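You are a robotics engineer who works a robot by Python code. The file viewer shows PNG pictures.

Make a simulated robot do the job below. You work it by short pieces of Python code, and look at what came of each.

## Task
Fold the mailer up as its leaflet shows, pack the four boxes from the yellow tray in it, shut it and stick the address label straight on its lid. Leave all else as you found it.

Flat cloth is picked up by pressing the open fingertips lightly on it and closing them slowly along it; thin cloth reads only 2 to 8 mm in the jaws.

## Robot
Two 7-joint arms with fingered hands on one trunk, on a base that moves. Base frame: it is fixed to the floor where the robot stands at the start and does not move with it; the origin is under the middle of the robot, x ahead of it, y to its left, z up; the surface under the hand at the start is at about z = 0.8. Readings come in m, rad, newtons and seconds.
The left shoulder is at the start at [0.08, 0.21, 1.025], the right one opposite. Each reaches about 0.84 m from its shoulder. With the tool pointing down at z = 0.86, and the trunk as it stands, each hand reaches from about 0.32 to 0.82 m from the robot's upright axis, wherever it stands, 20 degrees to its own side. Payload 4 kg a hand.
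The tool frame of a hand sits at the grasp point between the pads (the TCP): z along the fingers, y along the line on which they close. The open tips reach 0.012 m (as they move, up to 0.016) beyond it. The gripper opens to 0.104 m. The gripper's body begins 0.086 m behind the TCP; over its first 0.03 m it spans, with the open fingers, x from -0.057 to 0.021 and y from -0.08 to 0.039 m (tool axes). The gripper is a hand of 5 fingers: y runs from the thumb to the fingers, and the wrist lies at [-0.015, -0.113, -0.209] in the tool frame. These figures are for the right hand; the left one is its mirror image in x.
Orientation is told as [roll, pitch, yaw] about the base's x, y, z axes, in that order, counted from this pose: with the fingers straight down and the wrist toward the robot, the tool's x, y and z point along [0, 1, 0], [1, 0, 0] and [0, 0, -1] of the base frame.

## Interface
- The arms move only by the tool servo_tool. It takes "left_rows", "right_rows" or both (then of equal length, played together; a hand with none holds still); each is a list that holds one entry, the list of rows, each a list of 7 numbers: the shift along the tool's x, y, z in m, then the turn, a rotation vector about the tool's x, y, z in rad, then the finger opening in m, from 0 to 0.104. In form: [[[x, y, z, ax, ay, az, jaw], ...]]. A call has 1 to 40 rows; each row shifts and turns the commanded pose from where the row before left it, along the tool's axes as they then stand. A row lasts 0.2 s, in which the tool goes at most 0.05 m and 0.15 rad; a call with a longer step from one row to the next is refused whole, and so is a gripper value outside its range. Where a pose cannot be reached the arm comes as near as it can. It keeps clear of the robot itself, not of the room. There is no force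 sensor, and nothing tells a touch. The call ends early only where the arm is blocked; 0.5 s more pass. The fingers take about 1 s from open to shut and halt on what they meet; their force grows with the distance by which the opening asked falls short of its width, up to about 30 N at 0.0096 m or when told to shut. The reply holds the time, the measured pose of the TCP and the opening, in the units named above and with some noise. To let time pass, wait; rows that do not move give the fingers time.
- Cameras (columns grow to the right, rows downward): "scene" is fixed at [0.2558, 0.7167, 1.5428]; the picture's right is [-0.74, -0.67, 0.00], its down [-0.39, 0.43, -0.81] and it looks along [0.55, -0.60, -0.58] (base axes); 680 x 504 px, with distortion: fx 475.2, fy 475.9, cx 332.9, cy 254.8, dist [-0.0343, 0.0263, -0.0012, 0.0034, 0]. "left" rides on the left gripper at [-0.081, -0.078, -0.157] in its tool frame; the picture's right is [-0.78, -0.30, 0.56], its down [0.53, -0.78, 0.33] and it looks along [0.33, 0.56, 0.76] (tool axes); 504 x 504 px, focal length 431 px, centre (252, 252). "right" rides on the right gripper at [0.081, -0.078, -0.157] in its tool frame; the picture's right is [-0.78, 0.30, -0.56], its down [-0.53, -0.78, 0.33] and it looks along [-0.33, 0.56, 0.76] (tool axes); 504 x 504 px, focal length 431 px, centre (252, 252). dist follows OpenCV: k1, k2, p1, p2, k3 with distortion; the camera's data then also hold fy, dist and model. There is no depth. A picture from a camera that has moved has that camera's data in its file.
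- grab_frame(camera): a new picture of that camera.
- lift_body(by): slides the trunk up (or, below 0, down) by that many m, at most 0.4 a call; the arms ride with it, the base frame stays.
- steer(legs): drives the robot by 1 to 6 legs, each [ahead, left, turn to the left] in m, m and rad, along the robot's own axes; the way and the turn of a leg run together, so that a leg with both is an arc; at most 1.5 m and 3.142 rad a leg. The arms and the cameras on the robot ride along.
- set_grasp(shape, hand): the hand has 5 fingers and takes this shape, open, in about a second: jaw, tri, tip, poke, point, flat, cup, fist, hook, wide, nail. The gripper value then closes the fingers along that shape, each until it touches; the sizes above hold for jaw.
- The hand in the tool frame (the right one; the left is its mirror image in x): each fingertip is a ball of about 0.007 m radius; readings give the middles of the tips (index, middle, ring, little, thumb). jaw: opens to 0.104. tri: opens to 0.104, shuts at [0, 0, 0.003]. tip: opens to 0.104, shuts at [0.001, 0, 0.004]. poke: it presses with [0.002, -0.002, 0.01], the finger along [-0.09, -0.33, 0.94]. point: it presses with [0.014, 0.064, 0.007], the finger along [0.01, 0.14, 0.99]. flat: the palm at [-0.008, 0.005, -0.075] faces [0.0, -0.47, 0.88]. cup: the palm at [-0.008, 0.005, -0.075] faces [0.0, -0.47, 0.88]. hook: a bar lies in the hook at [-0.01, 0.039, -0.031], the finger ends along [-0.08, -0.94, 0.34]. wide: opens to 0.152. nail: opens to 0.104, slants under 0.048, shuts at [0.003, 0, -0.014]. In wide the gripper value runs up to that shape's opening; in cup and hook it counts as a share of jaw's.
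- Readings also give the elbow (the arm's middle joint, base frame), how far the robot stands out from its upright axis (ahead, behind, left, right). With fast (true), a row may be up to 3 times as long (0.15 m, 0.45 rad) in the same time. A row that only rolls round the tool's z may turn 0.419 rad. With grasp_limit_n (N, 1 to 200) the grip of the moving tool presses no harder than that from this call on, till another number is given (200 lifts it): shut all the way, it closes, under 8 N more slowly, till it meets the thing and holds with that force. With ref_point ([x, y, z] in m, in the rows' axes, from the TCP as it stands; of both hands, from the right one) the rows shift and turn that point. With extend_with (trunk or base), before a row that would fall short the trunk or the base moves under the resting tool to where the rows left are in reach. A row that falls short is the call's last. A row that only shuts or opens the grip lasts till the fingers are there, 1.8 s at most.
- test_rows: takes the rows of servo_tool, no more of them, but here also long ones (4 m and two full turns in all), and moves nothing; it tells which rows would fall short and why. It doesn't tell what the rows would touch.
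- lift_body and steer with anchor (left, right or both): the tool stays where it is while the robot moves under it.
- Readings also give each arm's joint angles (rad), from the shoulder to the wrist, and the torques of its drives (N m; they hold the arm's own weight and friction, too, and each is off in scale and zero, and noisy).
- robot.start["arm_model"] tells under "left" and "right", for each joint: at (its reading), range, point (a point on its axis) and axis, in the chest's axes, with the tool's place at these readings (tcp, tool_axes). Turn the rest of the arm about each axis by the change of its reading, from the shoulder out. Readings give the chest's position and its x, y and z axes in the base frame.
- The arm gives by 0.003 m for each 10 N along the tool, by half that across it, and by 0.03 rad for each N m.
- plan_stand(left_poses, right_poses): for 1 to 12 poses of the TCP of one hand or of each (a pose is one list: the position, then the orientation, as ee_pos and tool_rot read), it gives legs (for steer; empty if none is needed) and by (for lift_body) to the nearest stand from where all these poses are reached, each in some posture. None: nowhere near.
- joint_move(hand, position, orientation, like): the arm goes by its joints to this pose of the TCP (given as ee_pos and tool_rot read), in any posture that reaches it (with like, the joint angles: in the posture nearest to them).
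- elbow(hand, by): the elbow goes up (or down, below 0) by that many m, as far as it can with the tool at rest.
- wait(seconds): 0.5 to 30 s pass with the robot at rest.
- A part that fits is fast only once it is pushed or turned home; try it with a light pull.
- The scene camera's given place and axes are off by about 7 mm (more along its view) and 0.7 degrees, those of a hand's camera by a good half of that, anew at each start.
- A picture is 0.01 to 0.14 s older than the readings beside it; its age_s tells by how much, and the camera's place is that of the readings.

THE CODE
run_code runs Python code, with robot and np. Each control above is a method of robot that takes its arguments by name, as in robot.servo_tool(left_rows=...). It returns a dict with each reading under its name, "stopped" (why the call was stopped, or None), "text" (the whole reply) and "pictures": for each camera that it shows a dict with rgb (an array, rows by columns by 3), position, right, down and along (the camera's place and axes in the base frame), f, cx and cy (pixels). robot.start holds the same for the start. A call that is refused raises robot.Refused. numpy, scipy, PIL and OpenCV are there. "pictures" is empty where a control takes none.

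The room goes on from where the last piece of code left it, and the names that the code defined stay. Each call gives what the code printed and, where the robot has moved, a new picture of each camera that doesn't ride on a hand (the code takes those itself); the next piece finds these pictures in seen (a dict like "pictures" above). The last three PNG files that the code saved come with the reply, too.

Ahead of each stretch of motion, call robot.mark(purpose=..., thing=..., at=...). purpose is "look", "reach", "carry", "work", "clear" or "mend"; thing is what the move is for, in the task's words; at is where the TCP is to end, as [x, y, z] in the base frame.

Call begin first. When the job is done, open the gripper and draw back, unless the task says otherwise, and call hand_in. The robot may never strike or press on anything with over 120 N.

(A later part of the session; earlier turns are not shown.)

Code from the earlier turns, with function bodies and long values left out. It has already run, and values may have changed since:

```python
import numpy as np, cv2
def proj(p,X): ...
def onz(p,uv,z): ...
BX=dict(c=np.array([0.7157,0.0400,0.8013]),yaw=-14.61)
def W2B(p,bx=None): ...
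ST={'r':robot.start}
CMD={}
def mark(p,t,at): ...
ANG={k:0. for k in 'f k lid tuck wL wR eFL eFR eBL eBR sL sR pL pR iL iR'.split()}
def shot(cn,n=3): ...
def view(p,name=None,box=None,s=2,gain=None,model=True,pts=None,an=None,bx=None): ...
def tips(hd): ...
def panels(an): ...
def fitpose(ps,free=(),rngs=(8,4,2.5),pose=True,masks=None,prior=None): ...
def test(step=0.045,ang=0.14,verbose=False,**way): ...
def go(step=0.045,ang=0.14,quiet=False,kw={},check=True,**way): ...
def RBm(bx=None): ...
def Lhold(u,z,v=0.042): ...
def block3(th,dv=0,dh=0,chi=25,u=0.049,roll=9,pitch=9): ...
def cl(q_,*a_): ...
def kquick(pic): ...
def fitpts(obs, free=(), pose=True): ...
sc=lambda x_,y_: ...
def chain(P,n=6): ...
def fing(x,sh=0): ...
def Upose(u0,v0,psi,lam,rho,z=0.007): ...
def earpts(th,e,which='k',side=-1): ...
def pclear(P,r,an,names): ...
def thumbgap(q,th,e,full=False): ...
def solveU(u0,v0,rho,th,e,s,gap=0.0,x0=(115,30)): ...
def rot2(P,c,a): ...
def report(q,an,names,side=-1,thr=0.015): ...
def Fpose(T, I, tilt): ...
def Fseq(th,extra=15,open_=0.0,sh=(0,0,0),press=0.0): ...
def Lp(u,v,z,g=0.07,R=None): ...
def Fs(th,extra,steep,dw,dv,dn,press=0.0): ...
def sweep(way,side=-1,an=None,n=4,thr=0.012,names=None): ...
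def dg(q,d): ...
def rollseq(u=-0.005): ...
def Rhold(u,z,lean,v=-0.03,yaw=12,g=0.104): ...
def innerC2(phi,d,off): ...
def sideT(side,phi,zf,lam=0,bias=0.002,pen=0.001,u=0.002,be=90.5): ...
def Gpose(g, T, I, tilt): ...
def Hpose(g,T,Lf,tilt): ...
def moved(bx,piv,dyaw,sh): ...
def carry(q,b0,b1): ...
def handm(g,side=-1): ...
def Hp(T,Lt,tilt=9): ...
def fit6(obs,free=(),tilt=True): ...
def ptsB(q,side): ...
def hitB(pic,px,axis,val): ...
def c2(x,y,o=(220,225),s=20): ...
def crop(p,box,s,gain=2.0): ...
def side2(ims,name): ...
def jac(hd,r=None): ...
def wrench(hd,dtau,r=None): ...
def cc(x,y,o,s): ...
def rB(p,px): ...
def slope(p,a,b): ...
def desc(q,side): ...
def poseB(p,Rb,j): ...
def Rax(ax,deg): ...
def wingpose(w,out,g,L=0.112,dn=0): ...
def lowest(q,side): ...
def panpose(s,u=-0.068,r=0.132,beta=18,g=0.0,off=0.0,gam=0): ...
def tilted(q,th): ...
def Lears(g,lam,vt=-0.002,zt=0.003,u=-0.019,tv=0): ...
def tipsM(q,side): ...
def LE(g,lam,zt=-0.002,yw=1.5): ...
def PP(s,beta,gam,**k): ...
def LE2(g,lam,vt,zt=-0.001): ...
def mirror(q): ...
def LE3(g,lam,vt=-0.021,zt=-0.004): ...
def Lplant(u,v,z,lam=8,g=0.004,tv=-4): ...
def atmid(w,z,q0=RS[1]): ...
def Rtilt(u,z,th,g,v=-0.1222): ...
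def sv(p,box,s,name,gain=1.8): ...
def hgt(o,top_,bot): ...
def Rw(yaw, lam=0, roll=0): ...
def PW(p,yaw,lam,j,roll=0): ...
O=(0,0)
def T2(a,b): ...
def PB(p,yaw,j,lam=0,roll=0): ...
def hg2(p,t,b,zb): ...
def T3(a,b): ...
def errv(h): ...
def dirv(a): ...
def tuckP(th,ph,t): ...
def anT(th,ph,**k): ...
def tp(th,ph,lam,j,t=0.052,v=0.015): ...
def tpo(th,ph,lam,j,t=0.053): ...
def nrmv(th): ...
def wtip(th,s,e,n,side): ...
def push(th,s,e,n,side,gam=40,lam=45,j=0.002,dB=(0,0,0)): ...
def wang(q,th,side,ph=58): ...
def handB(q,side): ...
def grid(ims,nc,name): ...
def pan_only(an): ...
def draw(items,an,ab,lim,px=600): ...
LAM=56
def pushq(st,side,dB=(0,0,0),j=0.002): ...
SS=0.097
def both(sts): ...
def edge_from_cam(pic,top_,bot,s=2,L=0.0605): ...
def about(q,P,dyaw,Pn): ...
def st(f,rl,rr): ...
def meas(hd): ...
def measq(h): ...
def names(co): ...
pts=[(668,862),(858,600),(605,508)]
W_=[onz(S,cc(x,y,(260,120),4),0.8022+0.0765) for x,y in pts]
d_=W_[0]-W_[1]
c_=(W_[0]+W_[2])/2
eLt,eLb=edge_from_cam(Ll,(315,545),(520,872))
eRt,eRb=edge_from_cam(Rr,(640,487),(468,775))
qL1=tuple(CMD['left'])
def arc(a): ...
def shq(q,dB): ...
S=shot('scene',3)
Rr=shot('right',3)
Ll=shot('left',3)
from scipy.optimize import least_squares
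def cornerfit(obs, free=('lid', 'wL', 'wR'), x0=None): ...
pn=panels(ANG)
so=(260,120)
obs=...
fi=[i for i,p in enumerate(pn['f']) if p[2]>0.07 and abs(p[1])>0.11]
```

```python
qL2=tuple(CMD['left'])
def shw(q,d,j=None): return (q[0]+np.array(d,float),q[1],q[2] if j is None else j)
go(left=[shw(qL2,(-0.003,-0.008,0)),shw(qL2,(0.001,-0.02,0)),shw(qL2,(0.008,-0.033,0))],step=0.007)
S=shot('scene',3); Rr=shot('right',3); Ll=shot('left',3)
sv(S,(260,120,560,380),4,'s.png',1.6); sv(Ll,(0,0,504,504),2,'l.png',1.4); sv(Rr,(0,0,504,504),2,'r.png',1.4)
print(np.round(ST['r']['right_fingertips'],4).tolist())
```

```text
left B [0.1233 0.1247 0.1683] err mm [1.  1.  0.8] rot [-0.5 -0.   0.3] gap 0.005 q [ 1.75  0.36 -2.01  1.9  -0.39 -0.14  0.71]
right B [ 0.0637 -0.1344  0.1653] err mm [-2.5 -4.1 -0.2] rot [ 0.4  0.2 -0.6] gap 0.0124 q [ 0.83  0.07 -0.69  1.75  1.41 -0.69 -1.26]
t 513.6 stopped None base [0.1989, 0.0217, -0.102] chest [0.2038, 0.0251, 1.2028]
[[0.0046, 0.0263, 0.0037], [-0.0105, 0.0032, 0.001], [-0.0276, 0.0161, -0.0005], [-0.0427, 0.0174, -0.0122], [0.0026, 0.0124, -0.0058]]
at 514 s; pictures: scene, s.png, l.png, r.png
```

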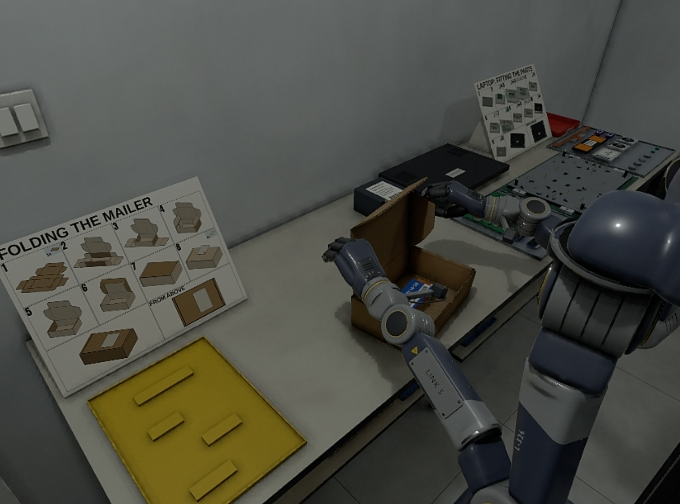

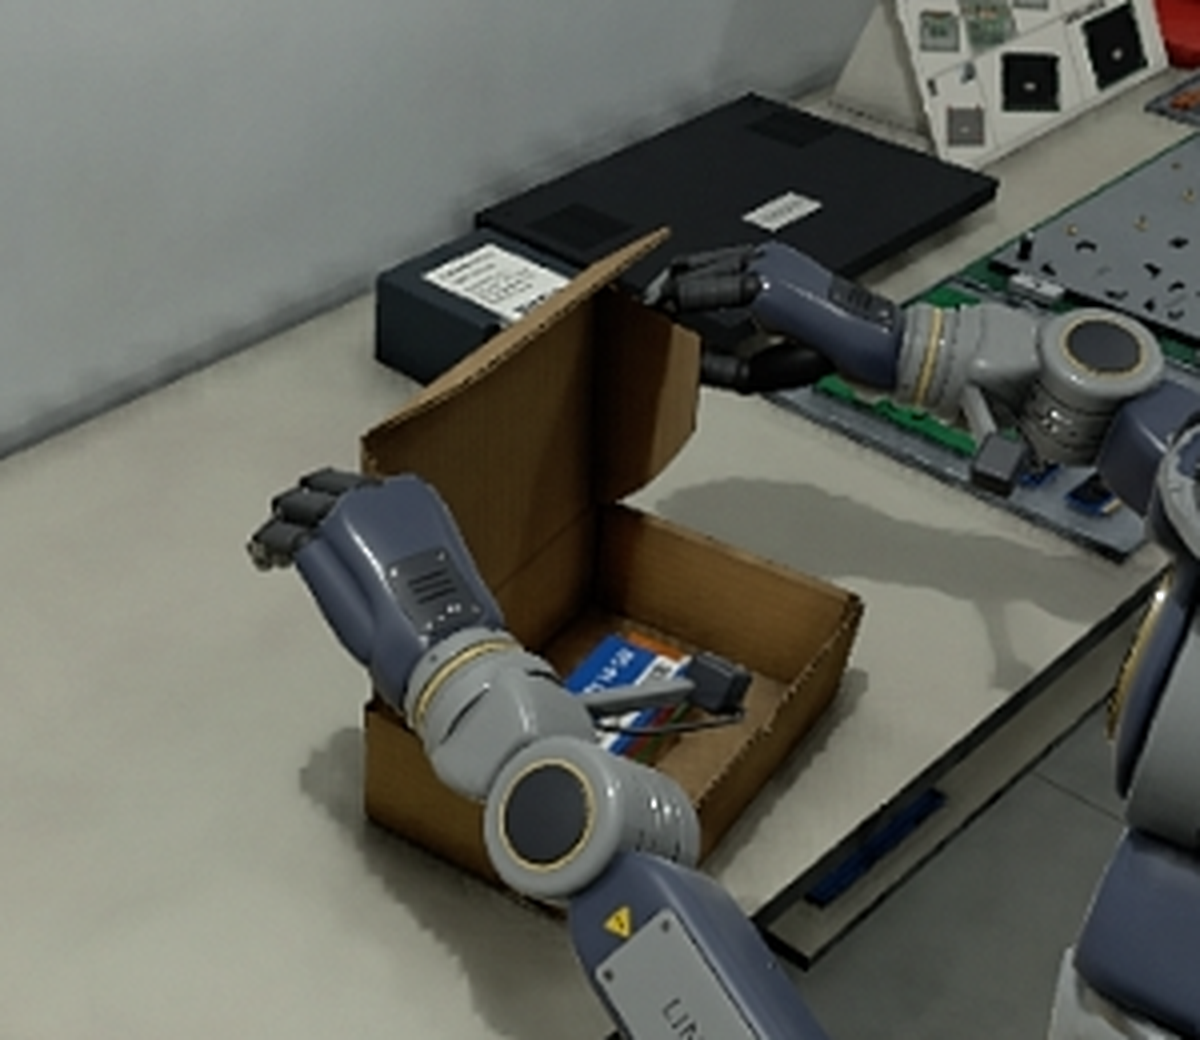

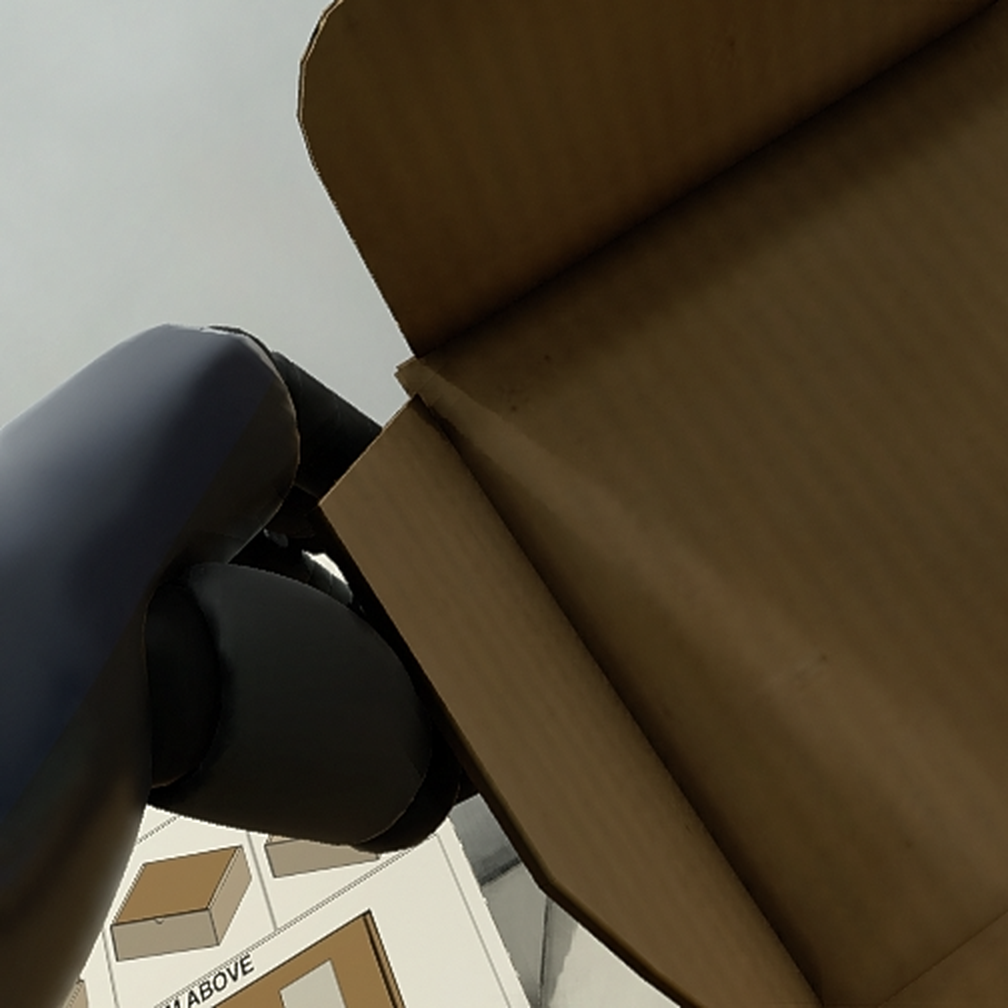

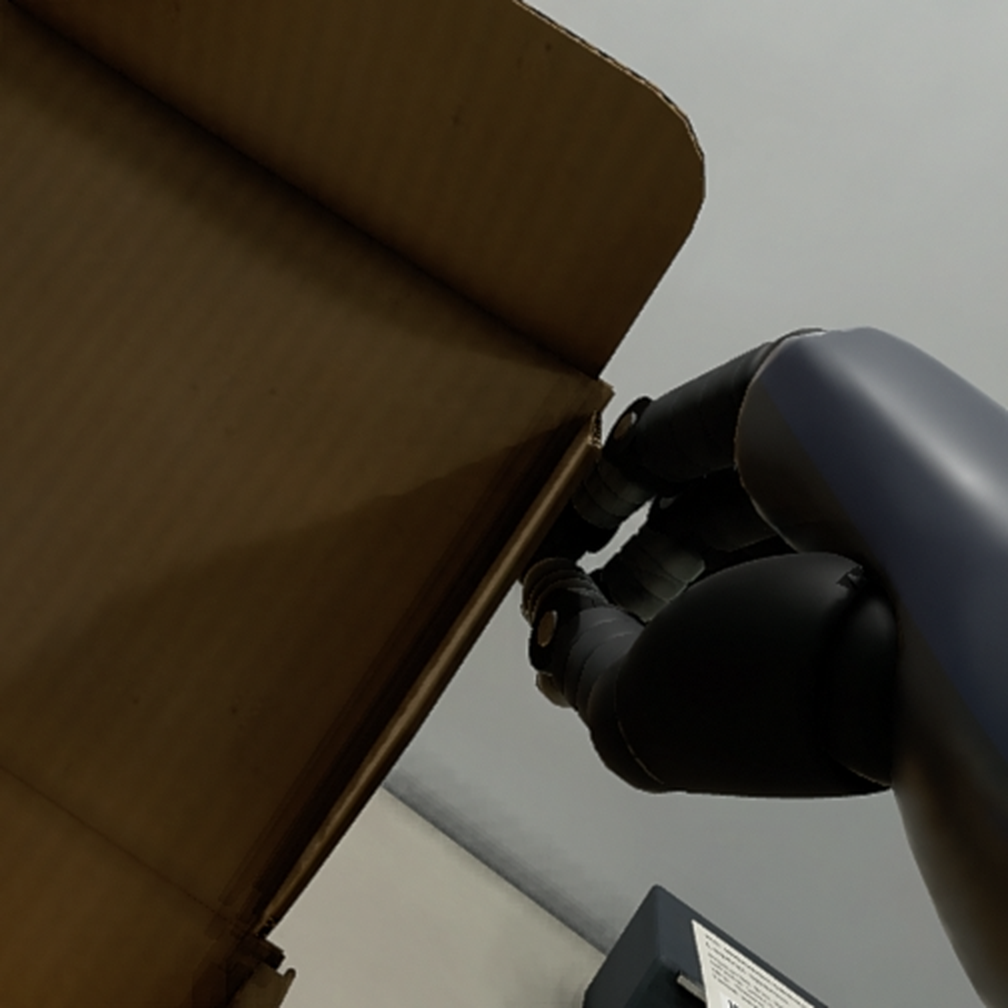

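```python
obs=[(Ll,cc(320,505,O,2),'wL',5),(Ll,cc(540,887,O,2),'wL',4),(Ll,cc(415,397,O,2),'wL',6),(Ll,cc(398,368,O,2),'lid',2),
(Rr,cc(595,445,O,2),'wR',5),(Rr,cc(611,387,O,2),'lid',1),
(S,cc(363,438,so,4),'lid',2),(S,cc(697,335,so,4),'wR',5),(S,cc(695,425,so,4),'wR',4),(S,cc(862,600,so,4),'f',1),(S,cc(370,708,so,4),'lid',3)]
ANG['wL']=65; ANG['tuck']=54
cornerfit(obs)
view(S,'s.png',box=(260,120,560,380),s=4,gain=1.6)
print([W2B(t).round(4).tolist() for t in tips('right')]); print([W2B(t).round(4).tolist() for t in tips('left')])
print(report(measq('left'),ANG,['wL','lid'],1,0.012))
ims=[draw([(measq('left'),1),(measq('right'),-1)],ANG,(1,0),(-0.3,0.3,-0.15,0.2),px=1400)]
grid(ims,1,'a.png')
```

```text
[ 0.6663 -0.0267  5.2198 -2.278  67.343  87.7551] ('lid', 'wL', 'wR') res mm [-1.3  0.5  1.3 -0.3 -0.3  0.9 -0.4  1.6  1.  -0.3  0.4  0.6  0.2  0.4  0.3  0.5 -0.8  1.7 -0.3 -0.1  1.8 -3.2]
[[0.0795, -0.1227, 0.1851], [0.0704, -0.1419, 0.1673], [0.0819, -0.156, 0.1787], [0.0786, -0.1734, 0.1862], [0.0655, -0.1299, 0.1788]]
[[0.1065, 0.1212, 0.1734], [0.1148, 0.136, 0.1741], [0.1182, 0.1522, 0.1763], [0.1169, 0.1694, 0.1842], [0.0994, 0.1299, 0.1585]]
i[wL:2@9 lid:3@6] t[wL:-1@12 lid:11@1] palm[wL:7@2]
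at 514 s; pictures: s.png, a.png
```

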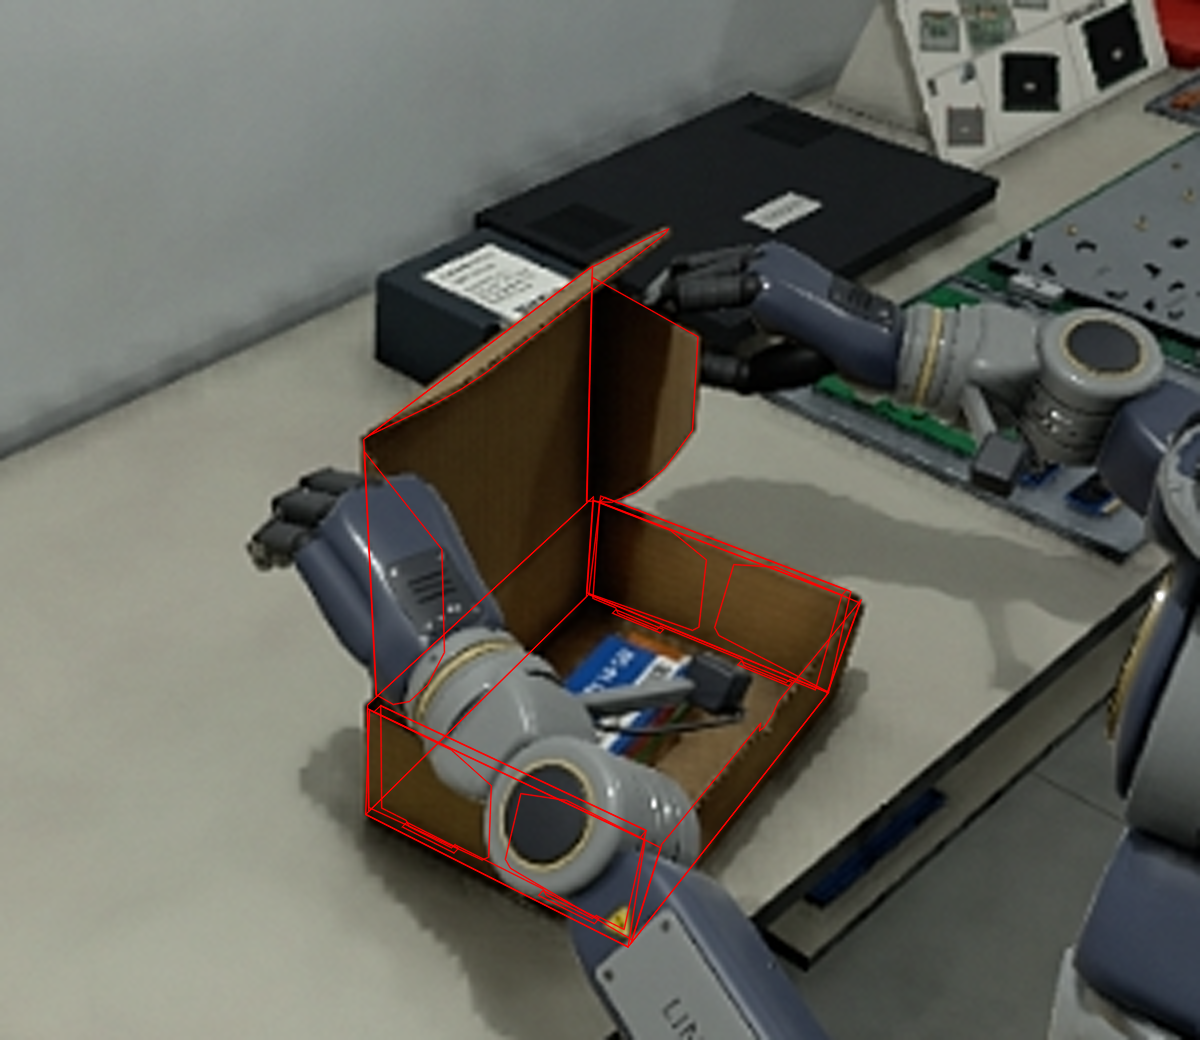

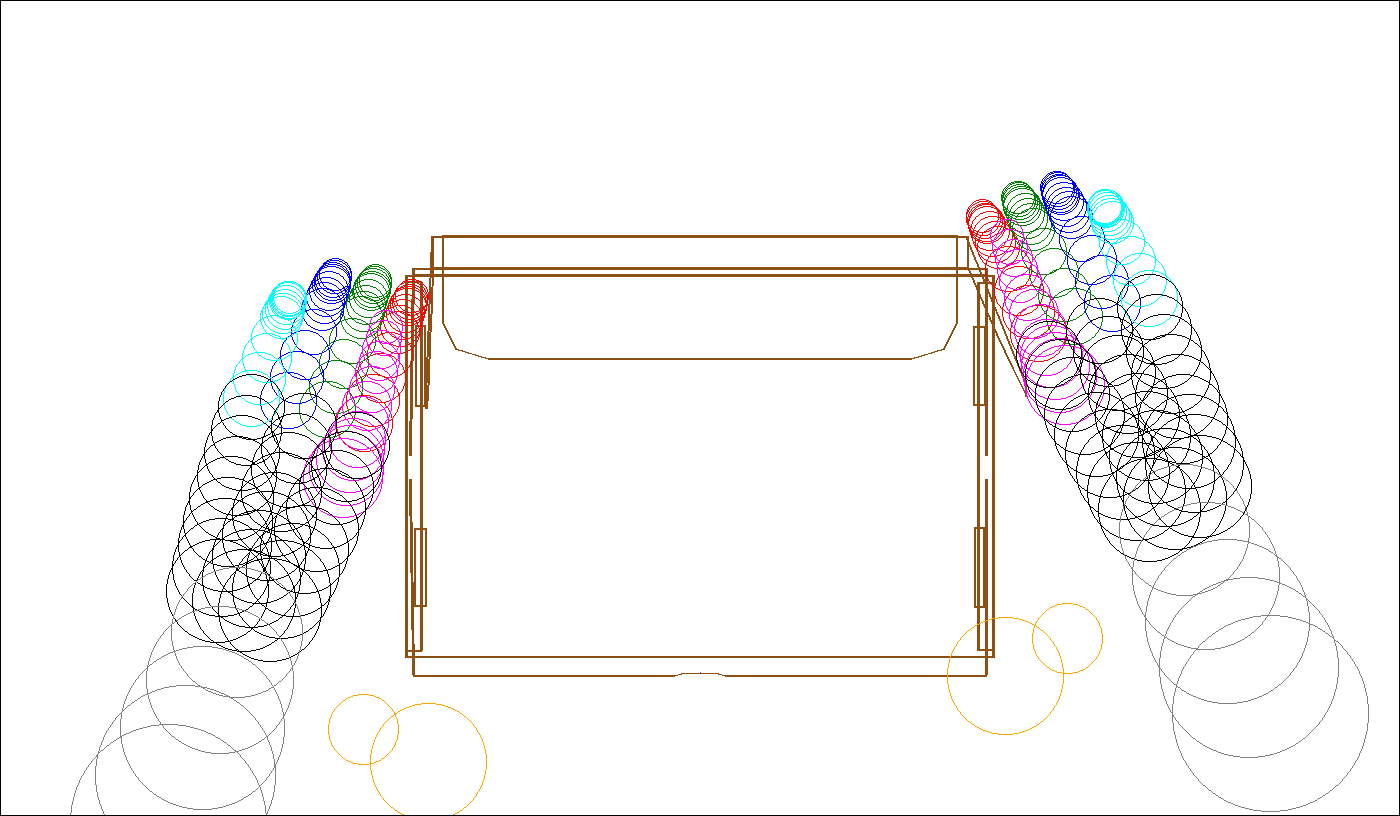

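```python
qL3=tuple(CMD['left']); qR3=tuple(CMD['right'])
fl=np.array([1,-1,1.])
def shj(q,dB,j): return (q[0]+RBm()@np.array(dB,float),q[1],j)
def edgeq(th,a,side,d=0.022,gam=20,clear=0.0,s=SS,j=0.008,dB=(0,0,0)):
    a_=np.radians(a); g_=np.radians(gam); lat=0.0055+clear
    e=0.066*np.cos(a_)-d*np.sin(g_)+lat*np.cos(g_); n=0.066*np.sin(a_)-d*np.cos(g_)-lat*np.sin(g_)
    return push(th,s,e,n,side,gam=gam,lam=LAM,j=j,dB=dB)
pn=panels(ANG); H=(np.array(pn['lid'][0])+np.array(pn['lid'][3]))/2
thn=ANG['lid']-(90-ANG['k']); print(thn)
eL=np.array([0.002,0.0005,0.0]); eR=np.array([-0.003,-0.002,0.001])
wl=[shj(qL3,arc(57)-arc(67),0.006),shj(qL3,arc(46)-arc(67),0.006),shj(qL3,arc(35)-arc(67),0.006),shj(qL3,arc(35)-arc(67)+[0,0.012,0],0.008),edgeq(thn,33,1,clear=0.012,dB=-eL)]
r0=np.array([0,-0.006,0])
wr=[shj(qR3,r0,0.006),shj(qR3,r0+fl*(arc(57)-arc(69)),0.006),shj(qR3,r0+fl*(arc(46)-arc(69)),0.012),shj(qR3,r0+fl*(arc(46)-arc(69))+[0,-0.012,0],0.036),edgeq(thn,44,-1,clear=0.012,dB=-eR,j=0.036)]
an=anT(thn,54,wL=33,wR=44)
print(sweep(wl[3:],1,an=an,thr=0.012,names=['wL','lid','tuck'])); print(sweep(wr[3:],-1,an=an,thr=0.012,names=['wR','lid','tuck']))
print(wang(edgeq(thn,33,1),thn,1),wang(edgeq(thn,55,1),thn,1),wang(edgeq(thn,70,1),thn,1))
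test(left=wl,right=wr,verbose=True)
mark('mend','reset the fingertips on the lid wings',wl[-1][0])
go(left=wl,right=wr,step=[0.013,0.013,0.013,0.015,0.025])
print(np.round(ST['r']['right_fingertips'],4).tolist())
S=shot('scene',3); Rr=shot('right',3); Ll=shot('left',3)
view(S,'s.png',box=(260,120,560,380),s=4,gain=1.6,an=an); view(Ll,'l.png',s=2,gain=1.4,an=an); view(Rr,'r.png',s=2,gain=1.4,an=an)
```

```text
-4.844490300154289
0 0.25 t[wL:10@8]
0 0.5 t[wL:10@6]
0 0.75 i[wL:9@9] t[wL:11@4]
0 1.0 i[wL:7@8]
None
0 0.25 i[wR:7@9] t[wR:8@4]
0 0.5 i[wR:5@9] t[wR:10@4]
0 0.75 i[wR:5@9]
0 1.0 i[wR:7@8]
None
(np.float64(36.0), 'i[wL:1@8]') (np.float64(59.0), 'i[wL:1@8]') (np.float64(75.0), 'i[wL:1@8]')
6 rows: every row is in reach
left B [0.0767 0.1872 0.1657] err mm [ 1.5  0.  -0.5] rot [-0.   0.2  0. ] gap 0.0078 q [ 1.86  0.64 -2.2   2.   -1.19 -0.31  1.69]
right B [ 0.0606 -0.1822  0.1552] err mm [-2.3 -1.8  0.8] rot [ 0.1  0.2 -0.3] gap 0.0347 q [ 0.89  0.12 -0.61  1.66  1.53 -0.81 -1.35]
t 516.4 stopped None base [0.1989, 0.0217, -0.102] chest [0.2033, 0.0255, 1.2032]
[[0.0062, 0.0248, 0.0046], [-0.0109, 0.0251, 0.0033], [-0.0281, 0.0246, 0.0002], [-0.0426, 0.0285, -0.0132], [0.0001, -0.0261, 0.0023]]
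at 516 s; pictures: scene, s.png, l.png, r.png
```

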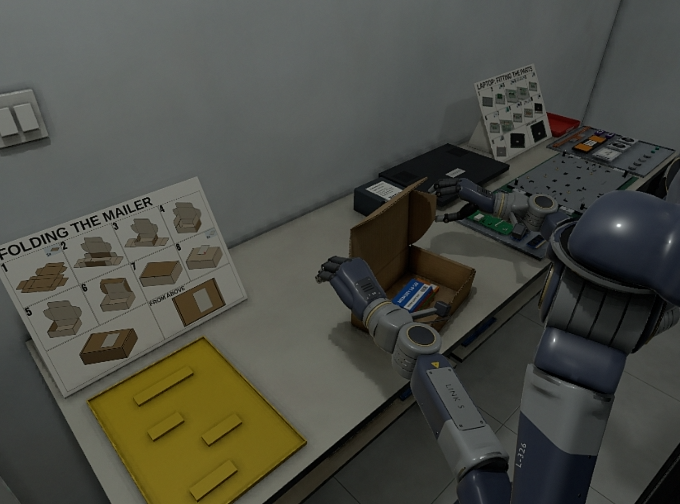

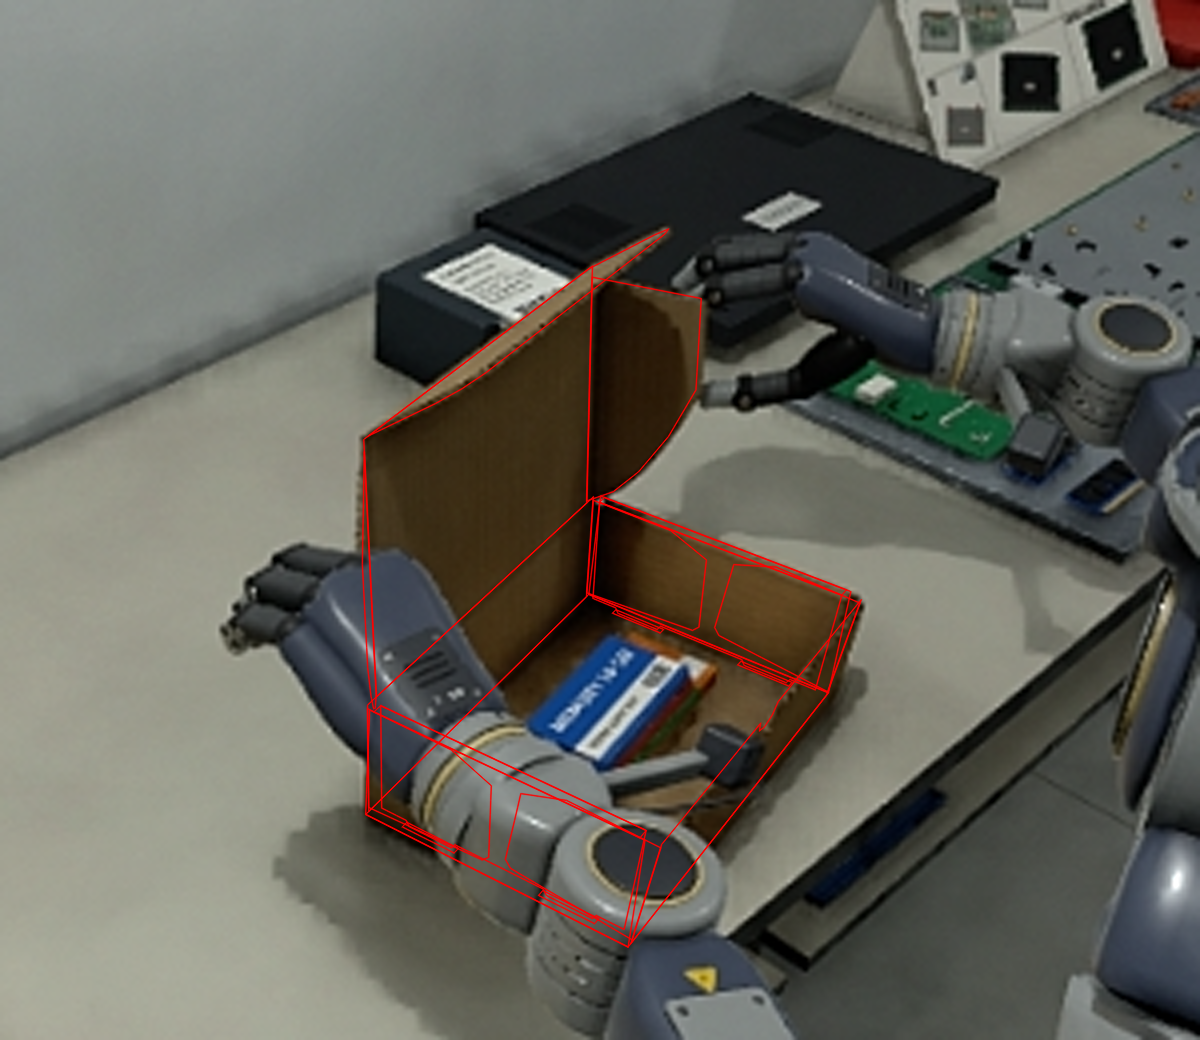

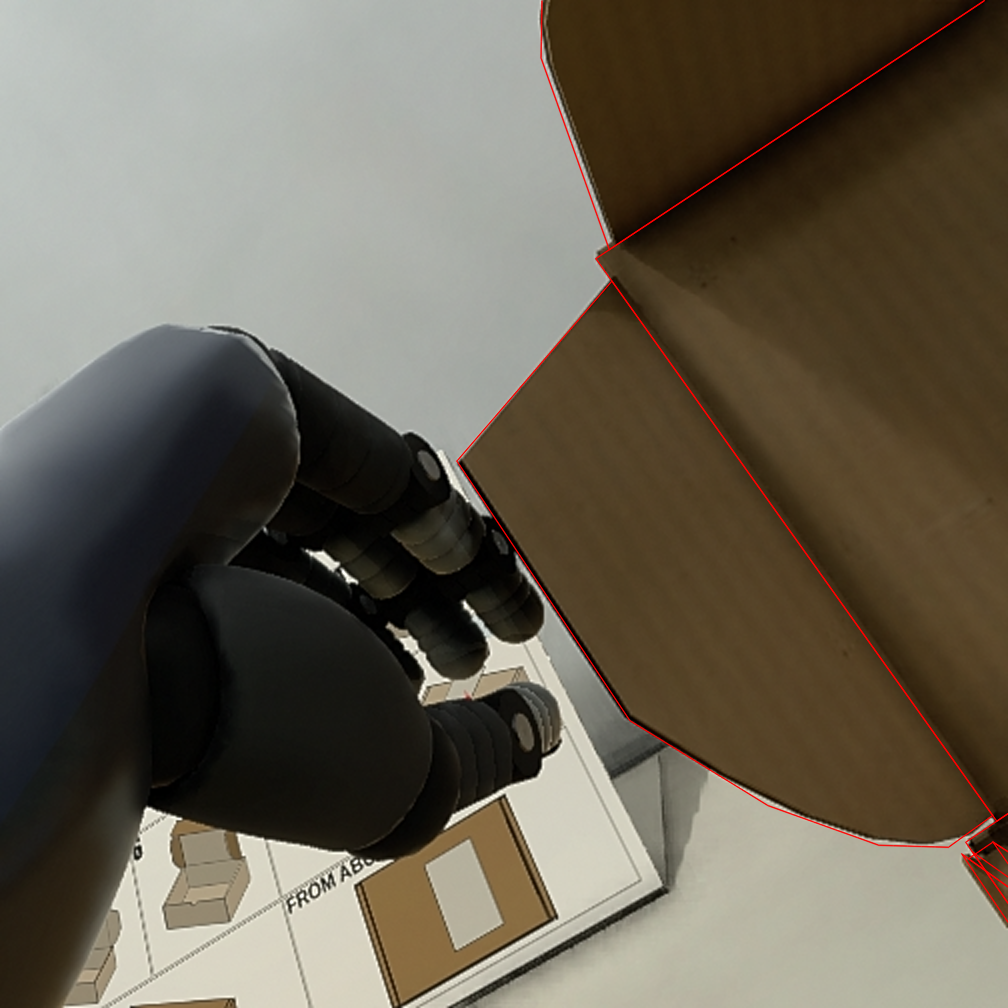

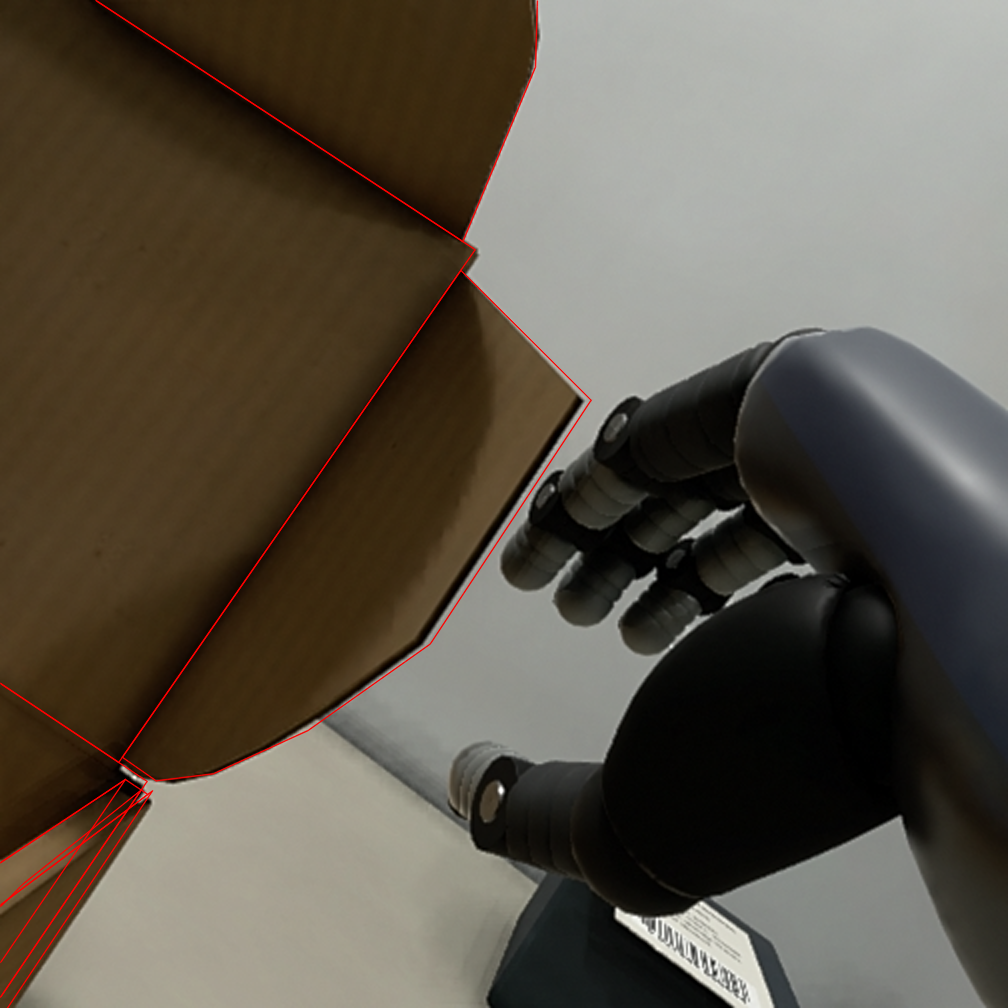

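```python
ANG.update(anT(thn,54,wL=31,wR=47))
fitpose([S,Ll,Rr],free=('lid','tuck','wL','wR'),rngs=(4,2.5))
thn=ANG['lid']-(90-ANG['k'])
def faceq(th,a,side,w=0.0455,gam=20,s=SS,j=0.008,dB=(0,0,0),clear=0.0):
    a_=np.radians(a); r_=0.008+clear
    return push(th,s,w*np.cos(a_)+r_*np.sin(a_),w*np.sin(a_)-r_*np.cos(a_),side,gam=gam,lam=LAM,j=j,dB=dB)
def wq(th,a,side,gam=20,clear=0.0):
    dB=-(eL if side==1 else eR)
    return edgeq(th,a,side,clear=0.002+clear,dB=dB) if a<72 else faceq(th,a,side,gam=gam,dB=dB,clear=clear)
eL=np.array([0.0015,0.0005,0.0]); eR=np.array([-0.0025,-0.0025,0.001])
go(left=[wq(thn,31,1,clear=0.007)],right=[wq(thn,47,-1,clear=0.008)],quiet=True)
print(np.round(ST['r']['right_fingertips'],4).tolist())
stg=[(31,47,20,20),(43,60,20,20),(55,73,20,20),(68,84,20,23),(80,89,22,26)]
mark('work','fold the lid wings in',wq(thn,96,1,30)[0])
go(left=[wq(thn,a,1,g1) for a,b,g1,g2 in stg],right=[wq(thn,b,-1,g2) for a,b,g1,g2 in stg],step=0.008)
S=shot('scene',3); Rr=shot('right',3); Ll=shot('left',3)
an=anT(thn,54,wL=80,wR=89)
view(S,'s.png',box=(260,120,560,380),s=4,gain=1.6,an=an); view(Ll,'l.png',s=2,gain=1.4,an=an); view(Rr,'r.png',s=2,gain=1.4,an=an)
```

```text
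fit [186, 55, 90] {'c': array([ 0.664 , -0.026 ,  0.8022]), 'yaw': np.float64(4.439706887758814)} {'lid': -3.6, 'tuck': 58.7, 'wL': 33.8, 'wR': 46.2} rms 0.91
[[0.0057, 0.0103, 0.0044], [-0.0113, 0.0094, 0.0043], [-0.0281, 0.0118, -0.0003], [-0.0428, 0.0132, -0.0131], [0.001, -0.0115, 0.0034]]
left B [0.047  0.1386 0.1685] err mm [ 2.7 -0.3 -1.3] rot [-0.3  0.1  0. ] gap 0.0078 q [ 1.58  0.79 -2.29  2.06 -1.2  -0.65  1.78]
right B [ 0.0435 -0.1308  0.1694] err mm [-3.6 -0.5  0.3] rot [ 0.   0.4 -0.6] gap 0.0074 q [ 0.87  0.04 -0.64  1.79  1.44 -0.86 -1.28]
t 519.5 stopped None base [0.1989, 0.0217, -0.102] chest [0.2037, 0.0261, 1.204]
at 520 s; pictures: scene, s.png, l.png, r.png
```

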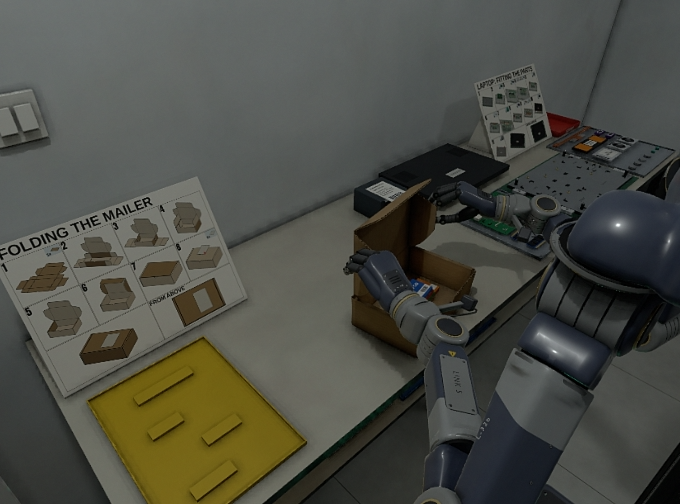

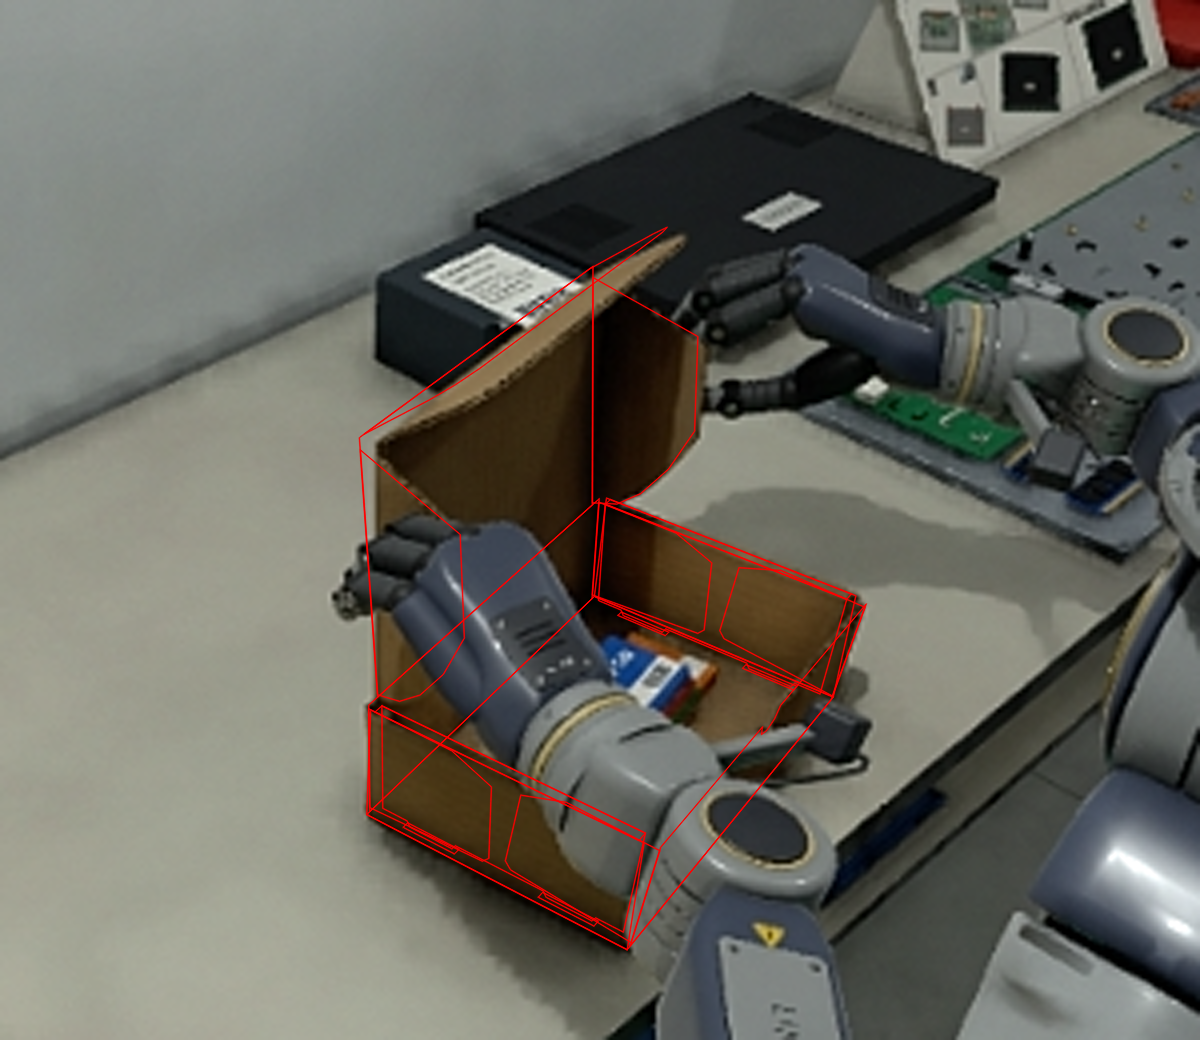

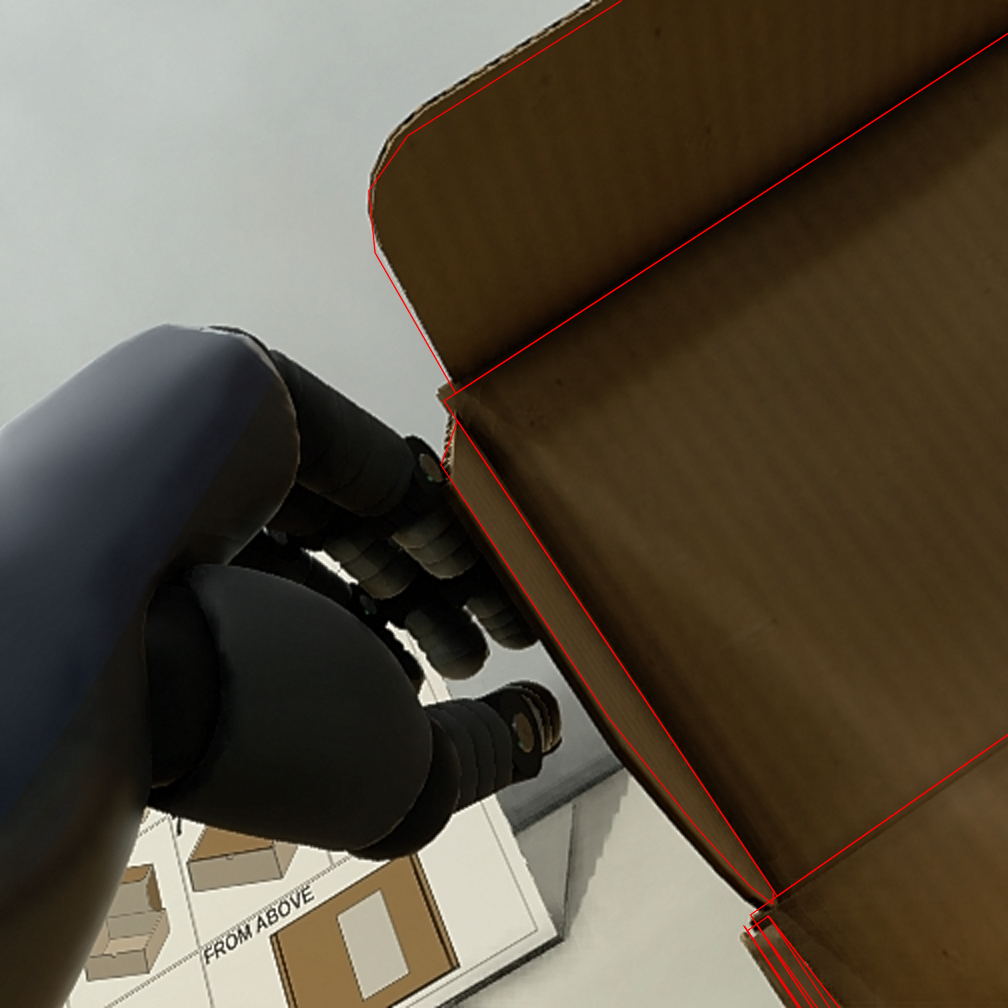

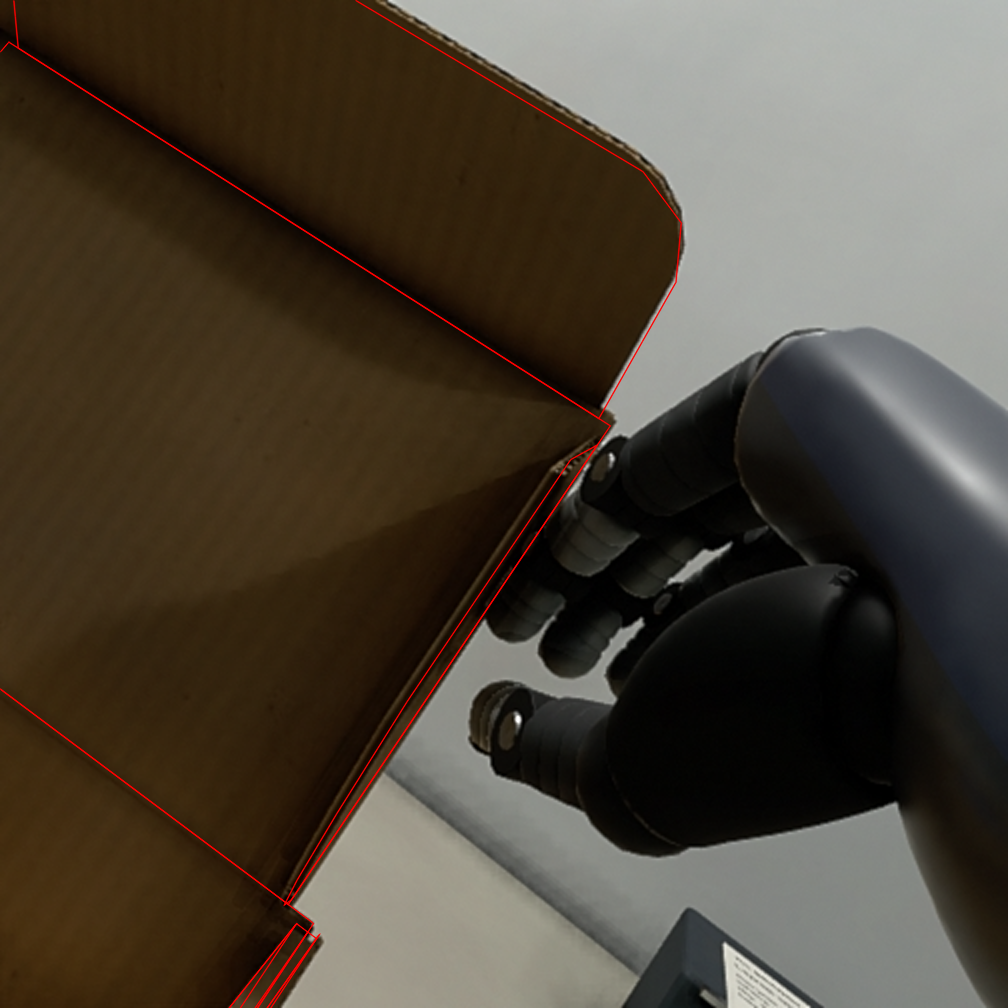

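```python
obs=[(Ll,cc(449,478,O,2),'wL',5),(Ll,cc(454,418,O,2),'wL',6),(Ll,cc(440,392,O,2),'lid',2),(Ll,cc(612,755,O,2),'wL',4),(Ll,cc(772,903,O,2),'lid',3),
(Rr,cc(555,468,O,2),'wR',5),(Rr,cc(613,418,O,2),'lid',1),(Rr,cc(597,440,O,2),'wR',6),(Rr,cc(288,906,O,2),'lid',0),
(S,cc(376,444,so,4),'lid',2),(S,cc(703,345,so,4),'wR',5),(S,cc(700,437,so,4),'wR',4),(S,cc(862,602,so,4),'f',1),(S,cc(378,703,so,4),'lid',3)]
ANG.update(anT(-2,54,wL=80,wR=92))
cornerfit(obs)
print([W2B(t).round(4).tolist() for t in tips('right')]); print([W2B(t).round(4).tolist() for t in tips('left')])
print(report(measq('left'),ANG,['wL','lid'],1,0.012));print(report(measq('right'),ANG,['wR','lid'],-1,0.012))
view(S,'s.png',box=(260,120,560,380),s=4,gain=1.6); view(Ll,'l.png',box=(190,170,420,490),s=4,gain=2.2); view(Rr,'r.png',box=(110,170,340,490),s=4,gain=2.2)
```

```text
[ 0.6643 -0.0263  5.1254 -0.161  78.3376 89.961 ] ('lid', 'wL', 'wR') res mm [-1.7  0.4 -0.5 -0.9 -0.5  0.4  0.8 -1.6  1.3 -1.   0.4 -0.4 -0.7 -0.2  0.  -0.7  0.  -1.5  0.1  0.   1.1  0.3 -0.8  0.6  0.7 -0.1  0.2 -1.3]
[[0.0481, -0.1213, 0.1759], [0.0547, -0.1362, 0.176], [0.0593, -0.1539, 0.1792], [0.0566, -0.1714, 0.1875], [0.038, -0.1326, 0.1583]]
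[[0.0532, 0.1298, 0.1743], [0.0616, 0.1446, 0.1757], [0.0649, 0.1611, 0.1776], [0.0622, 0.1778, 0.1861], [0.0443, 0.1401, 0.1567]]
i[wL:0@4] t[wL:8@4]
i[wR:0@0] t[wR:11@0]
at 520 s; pictures: s.png, l.png, r.png
```

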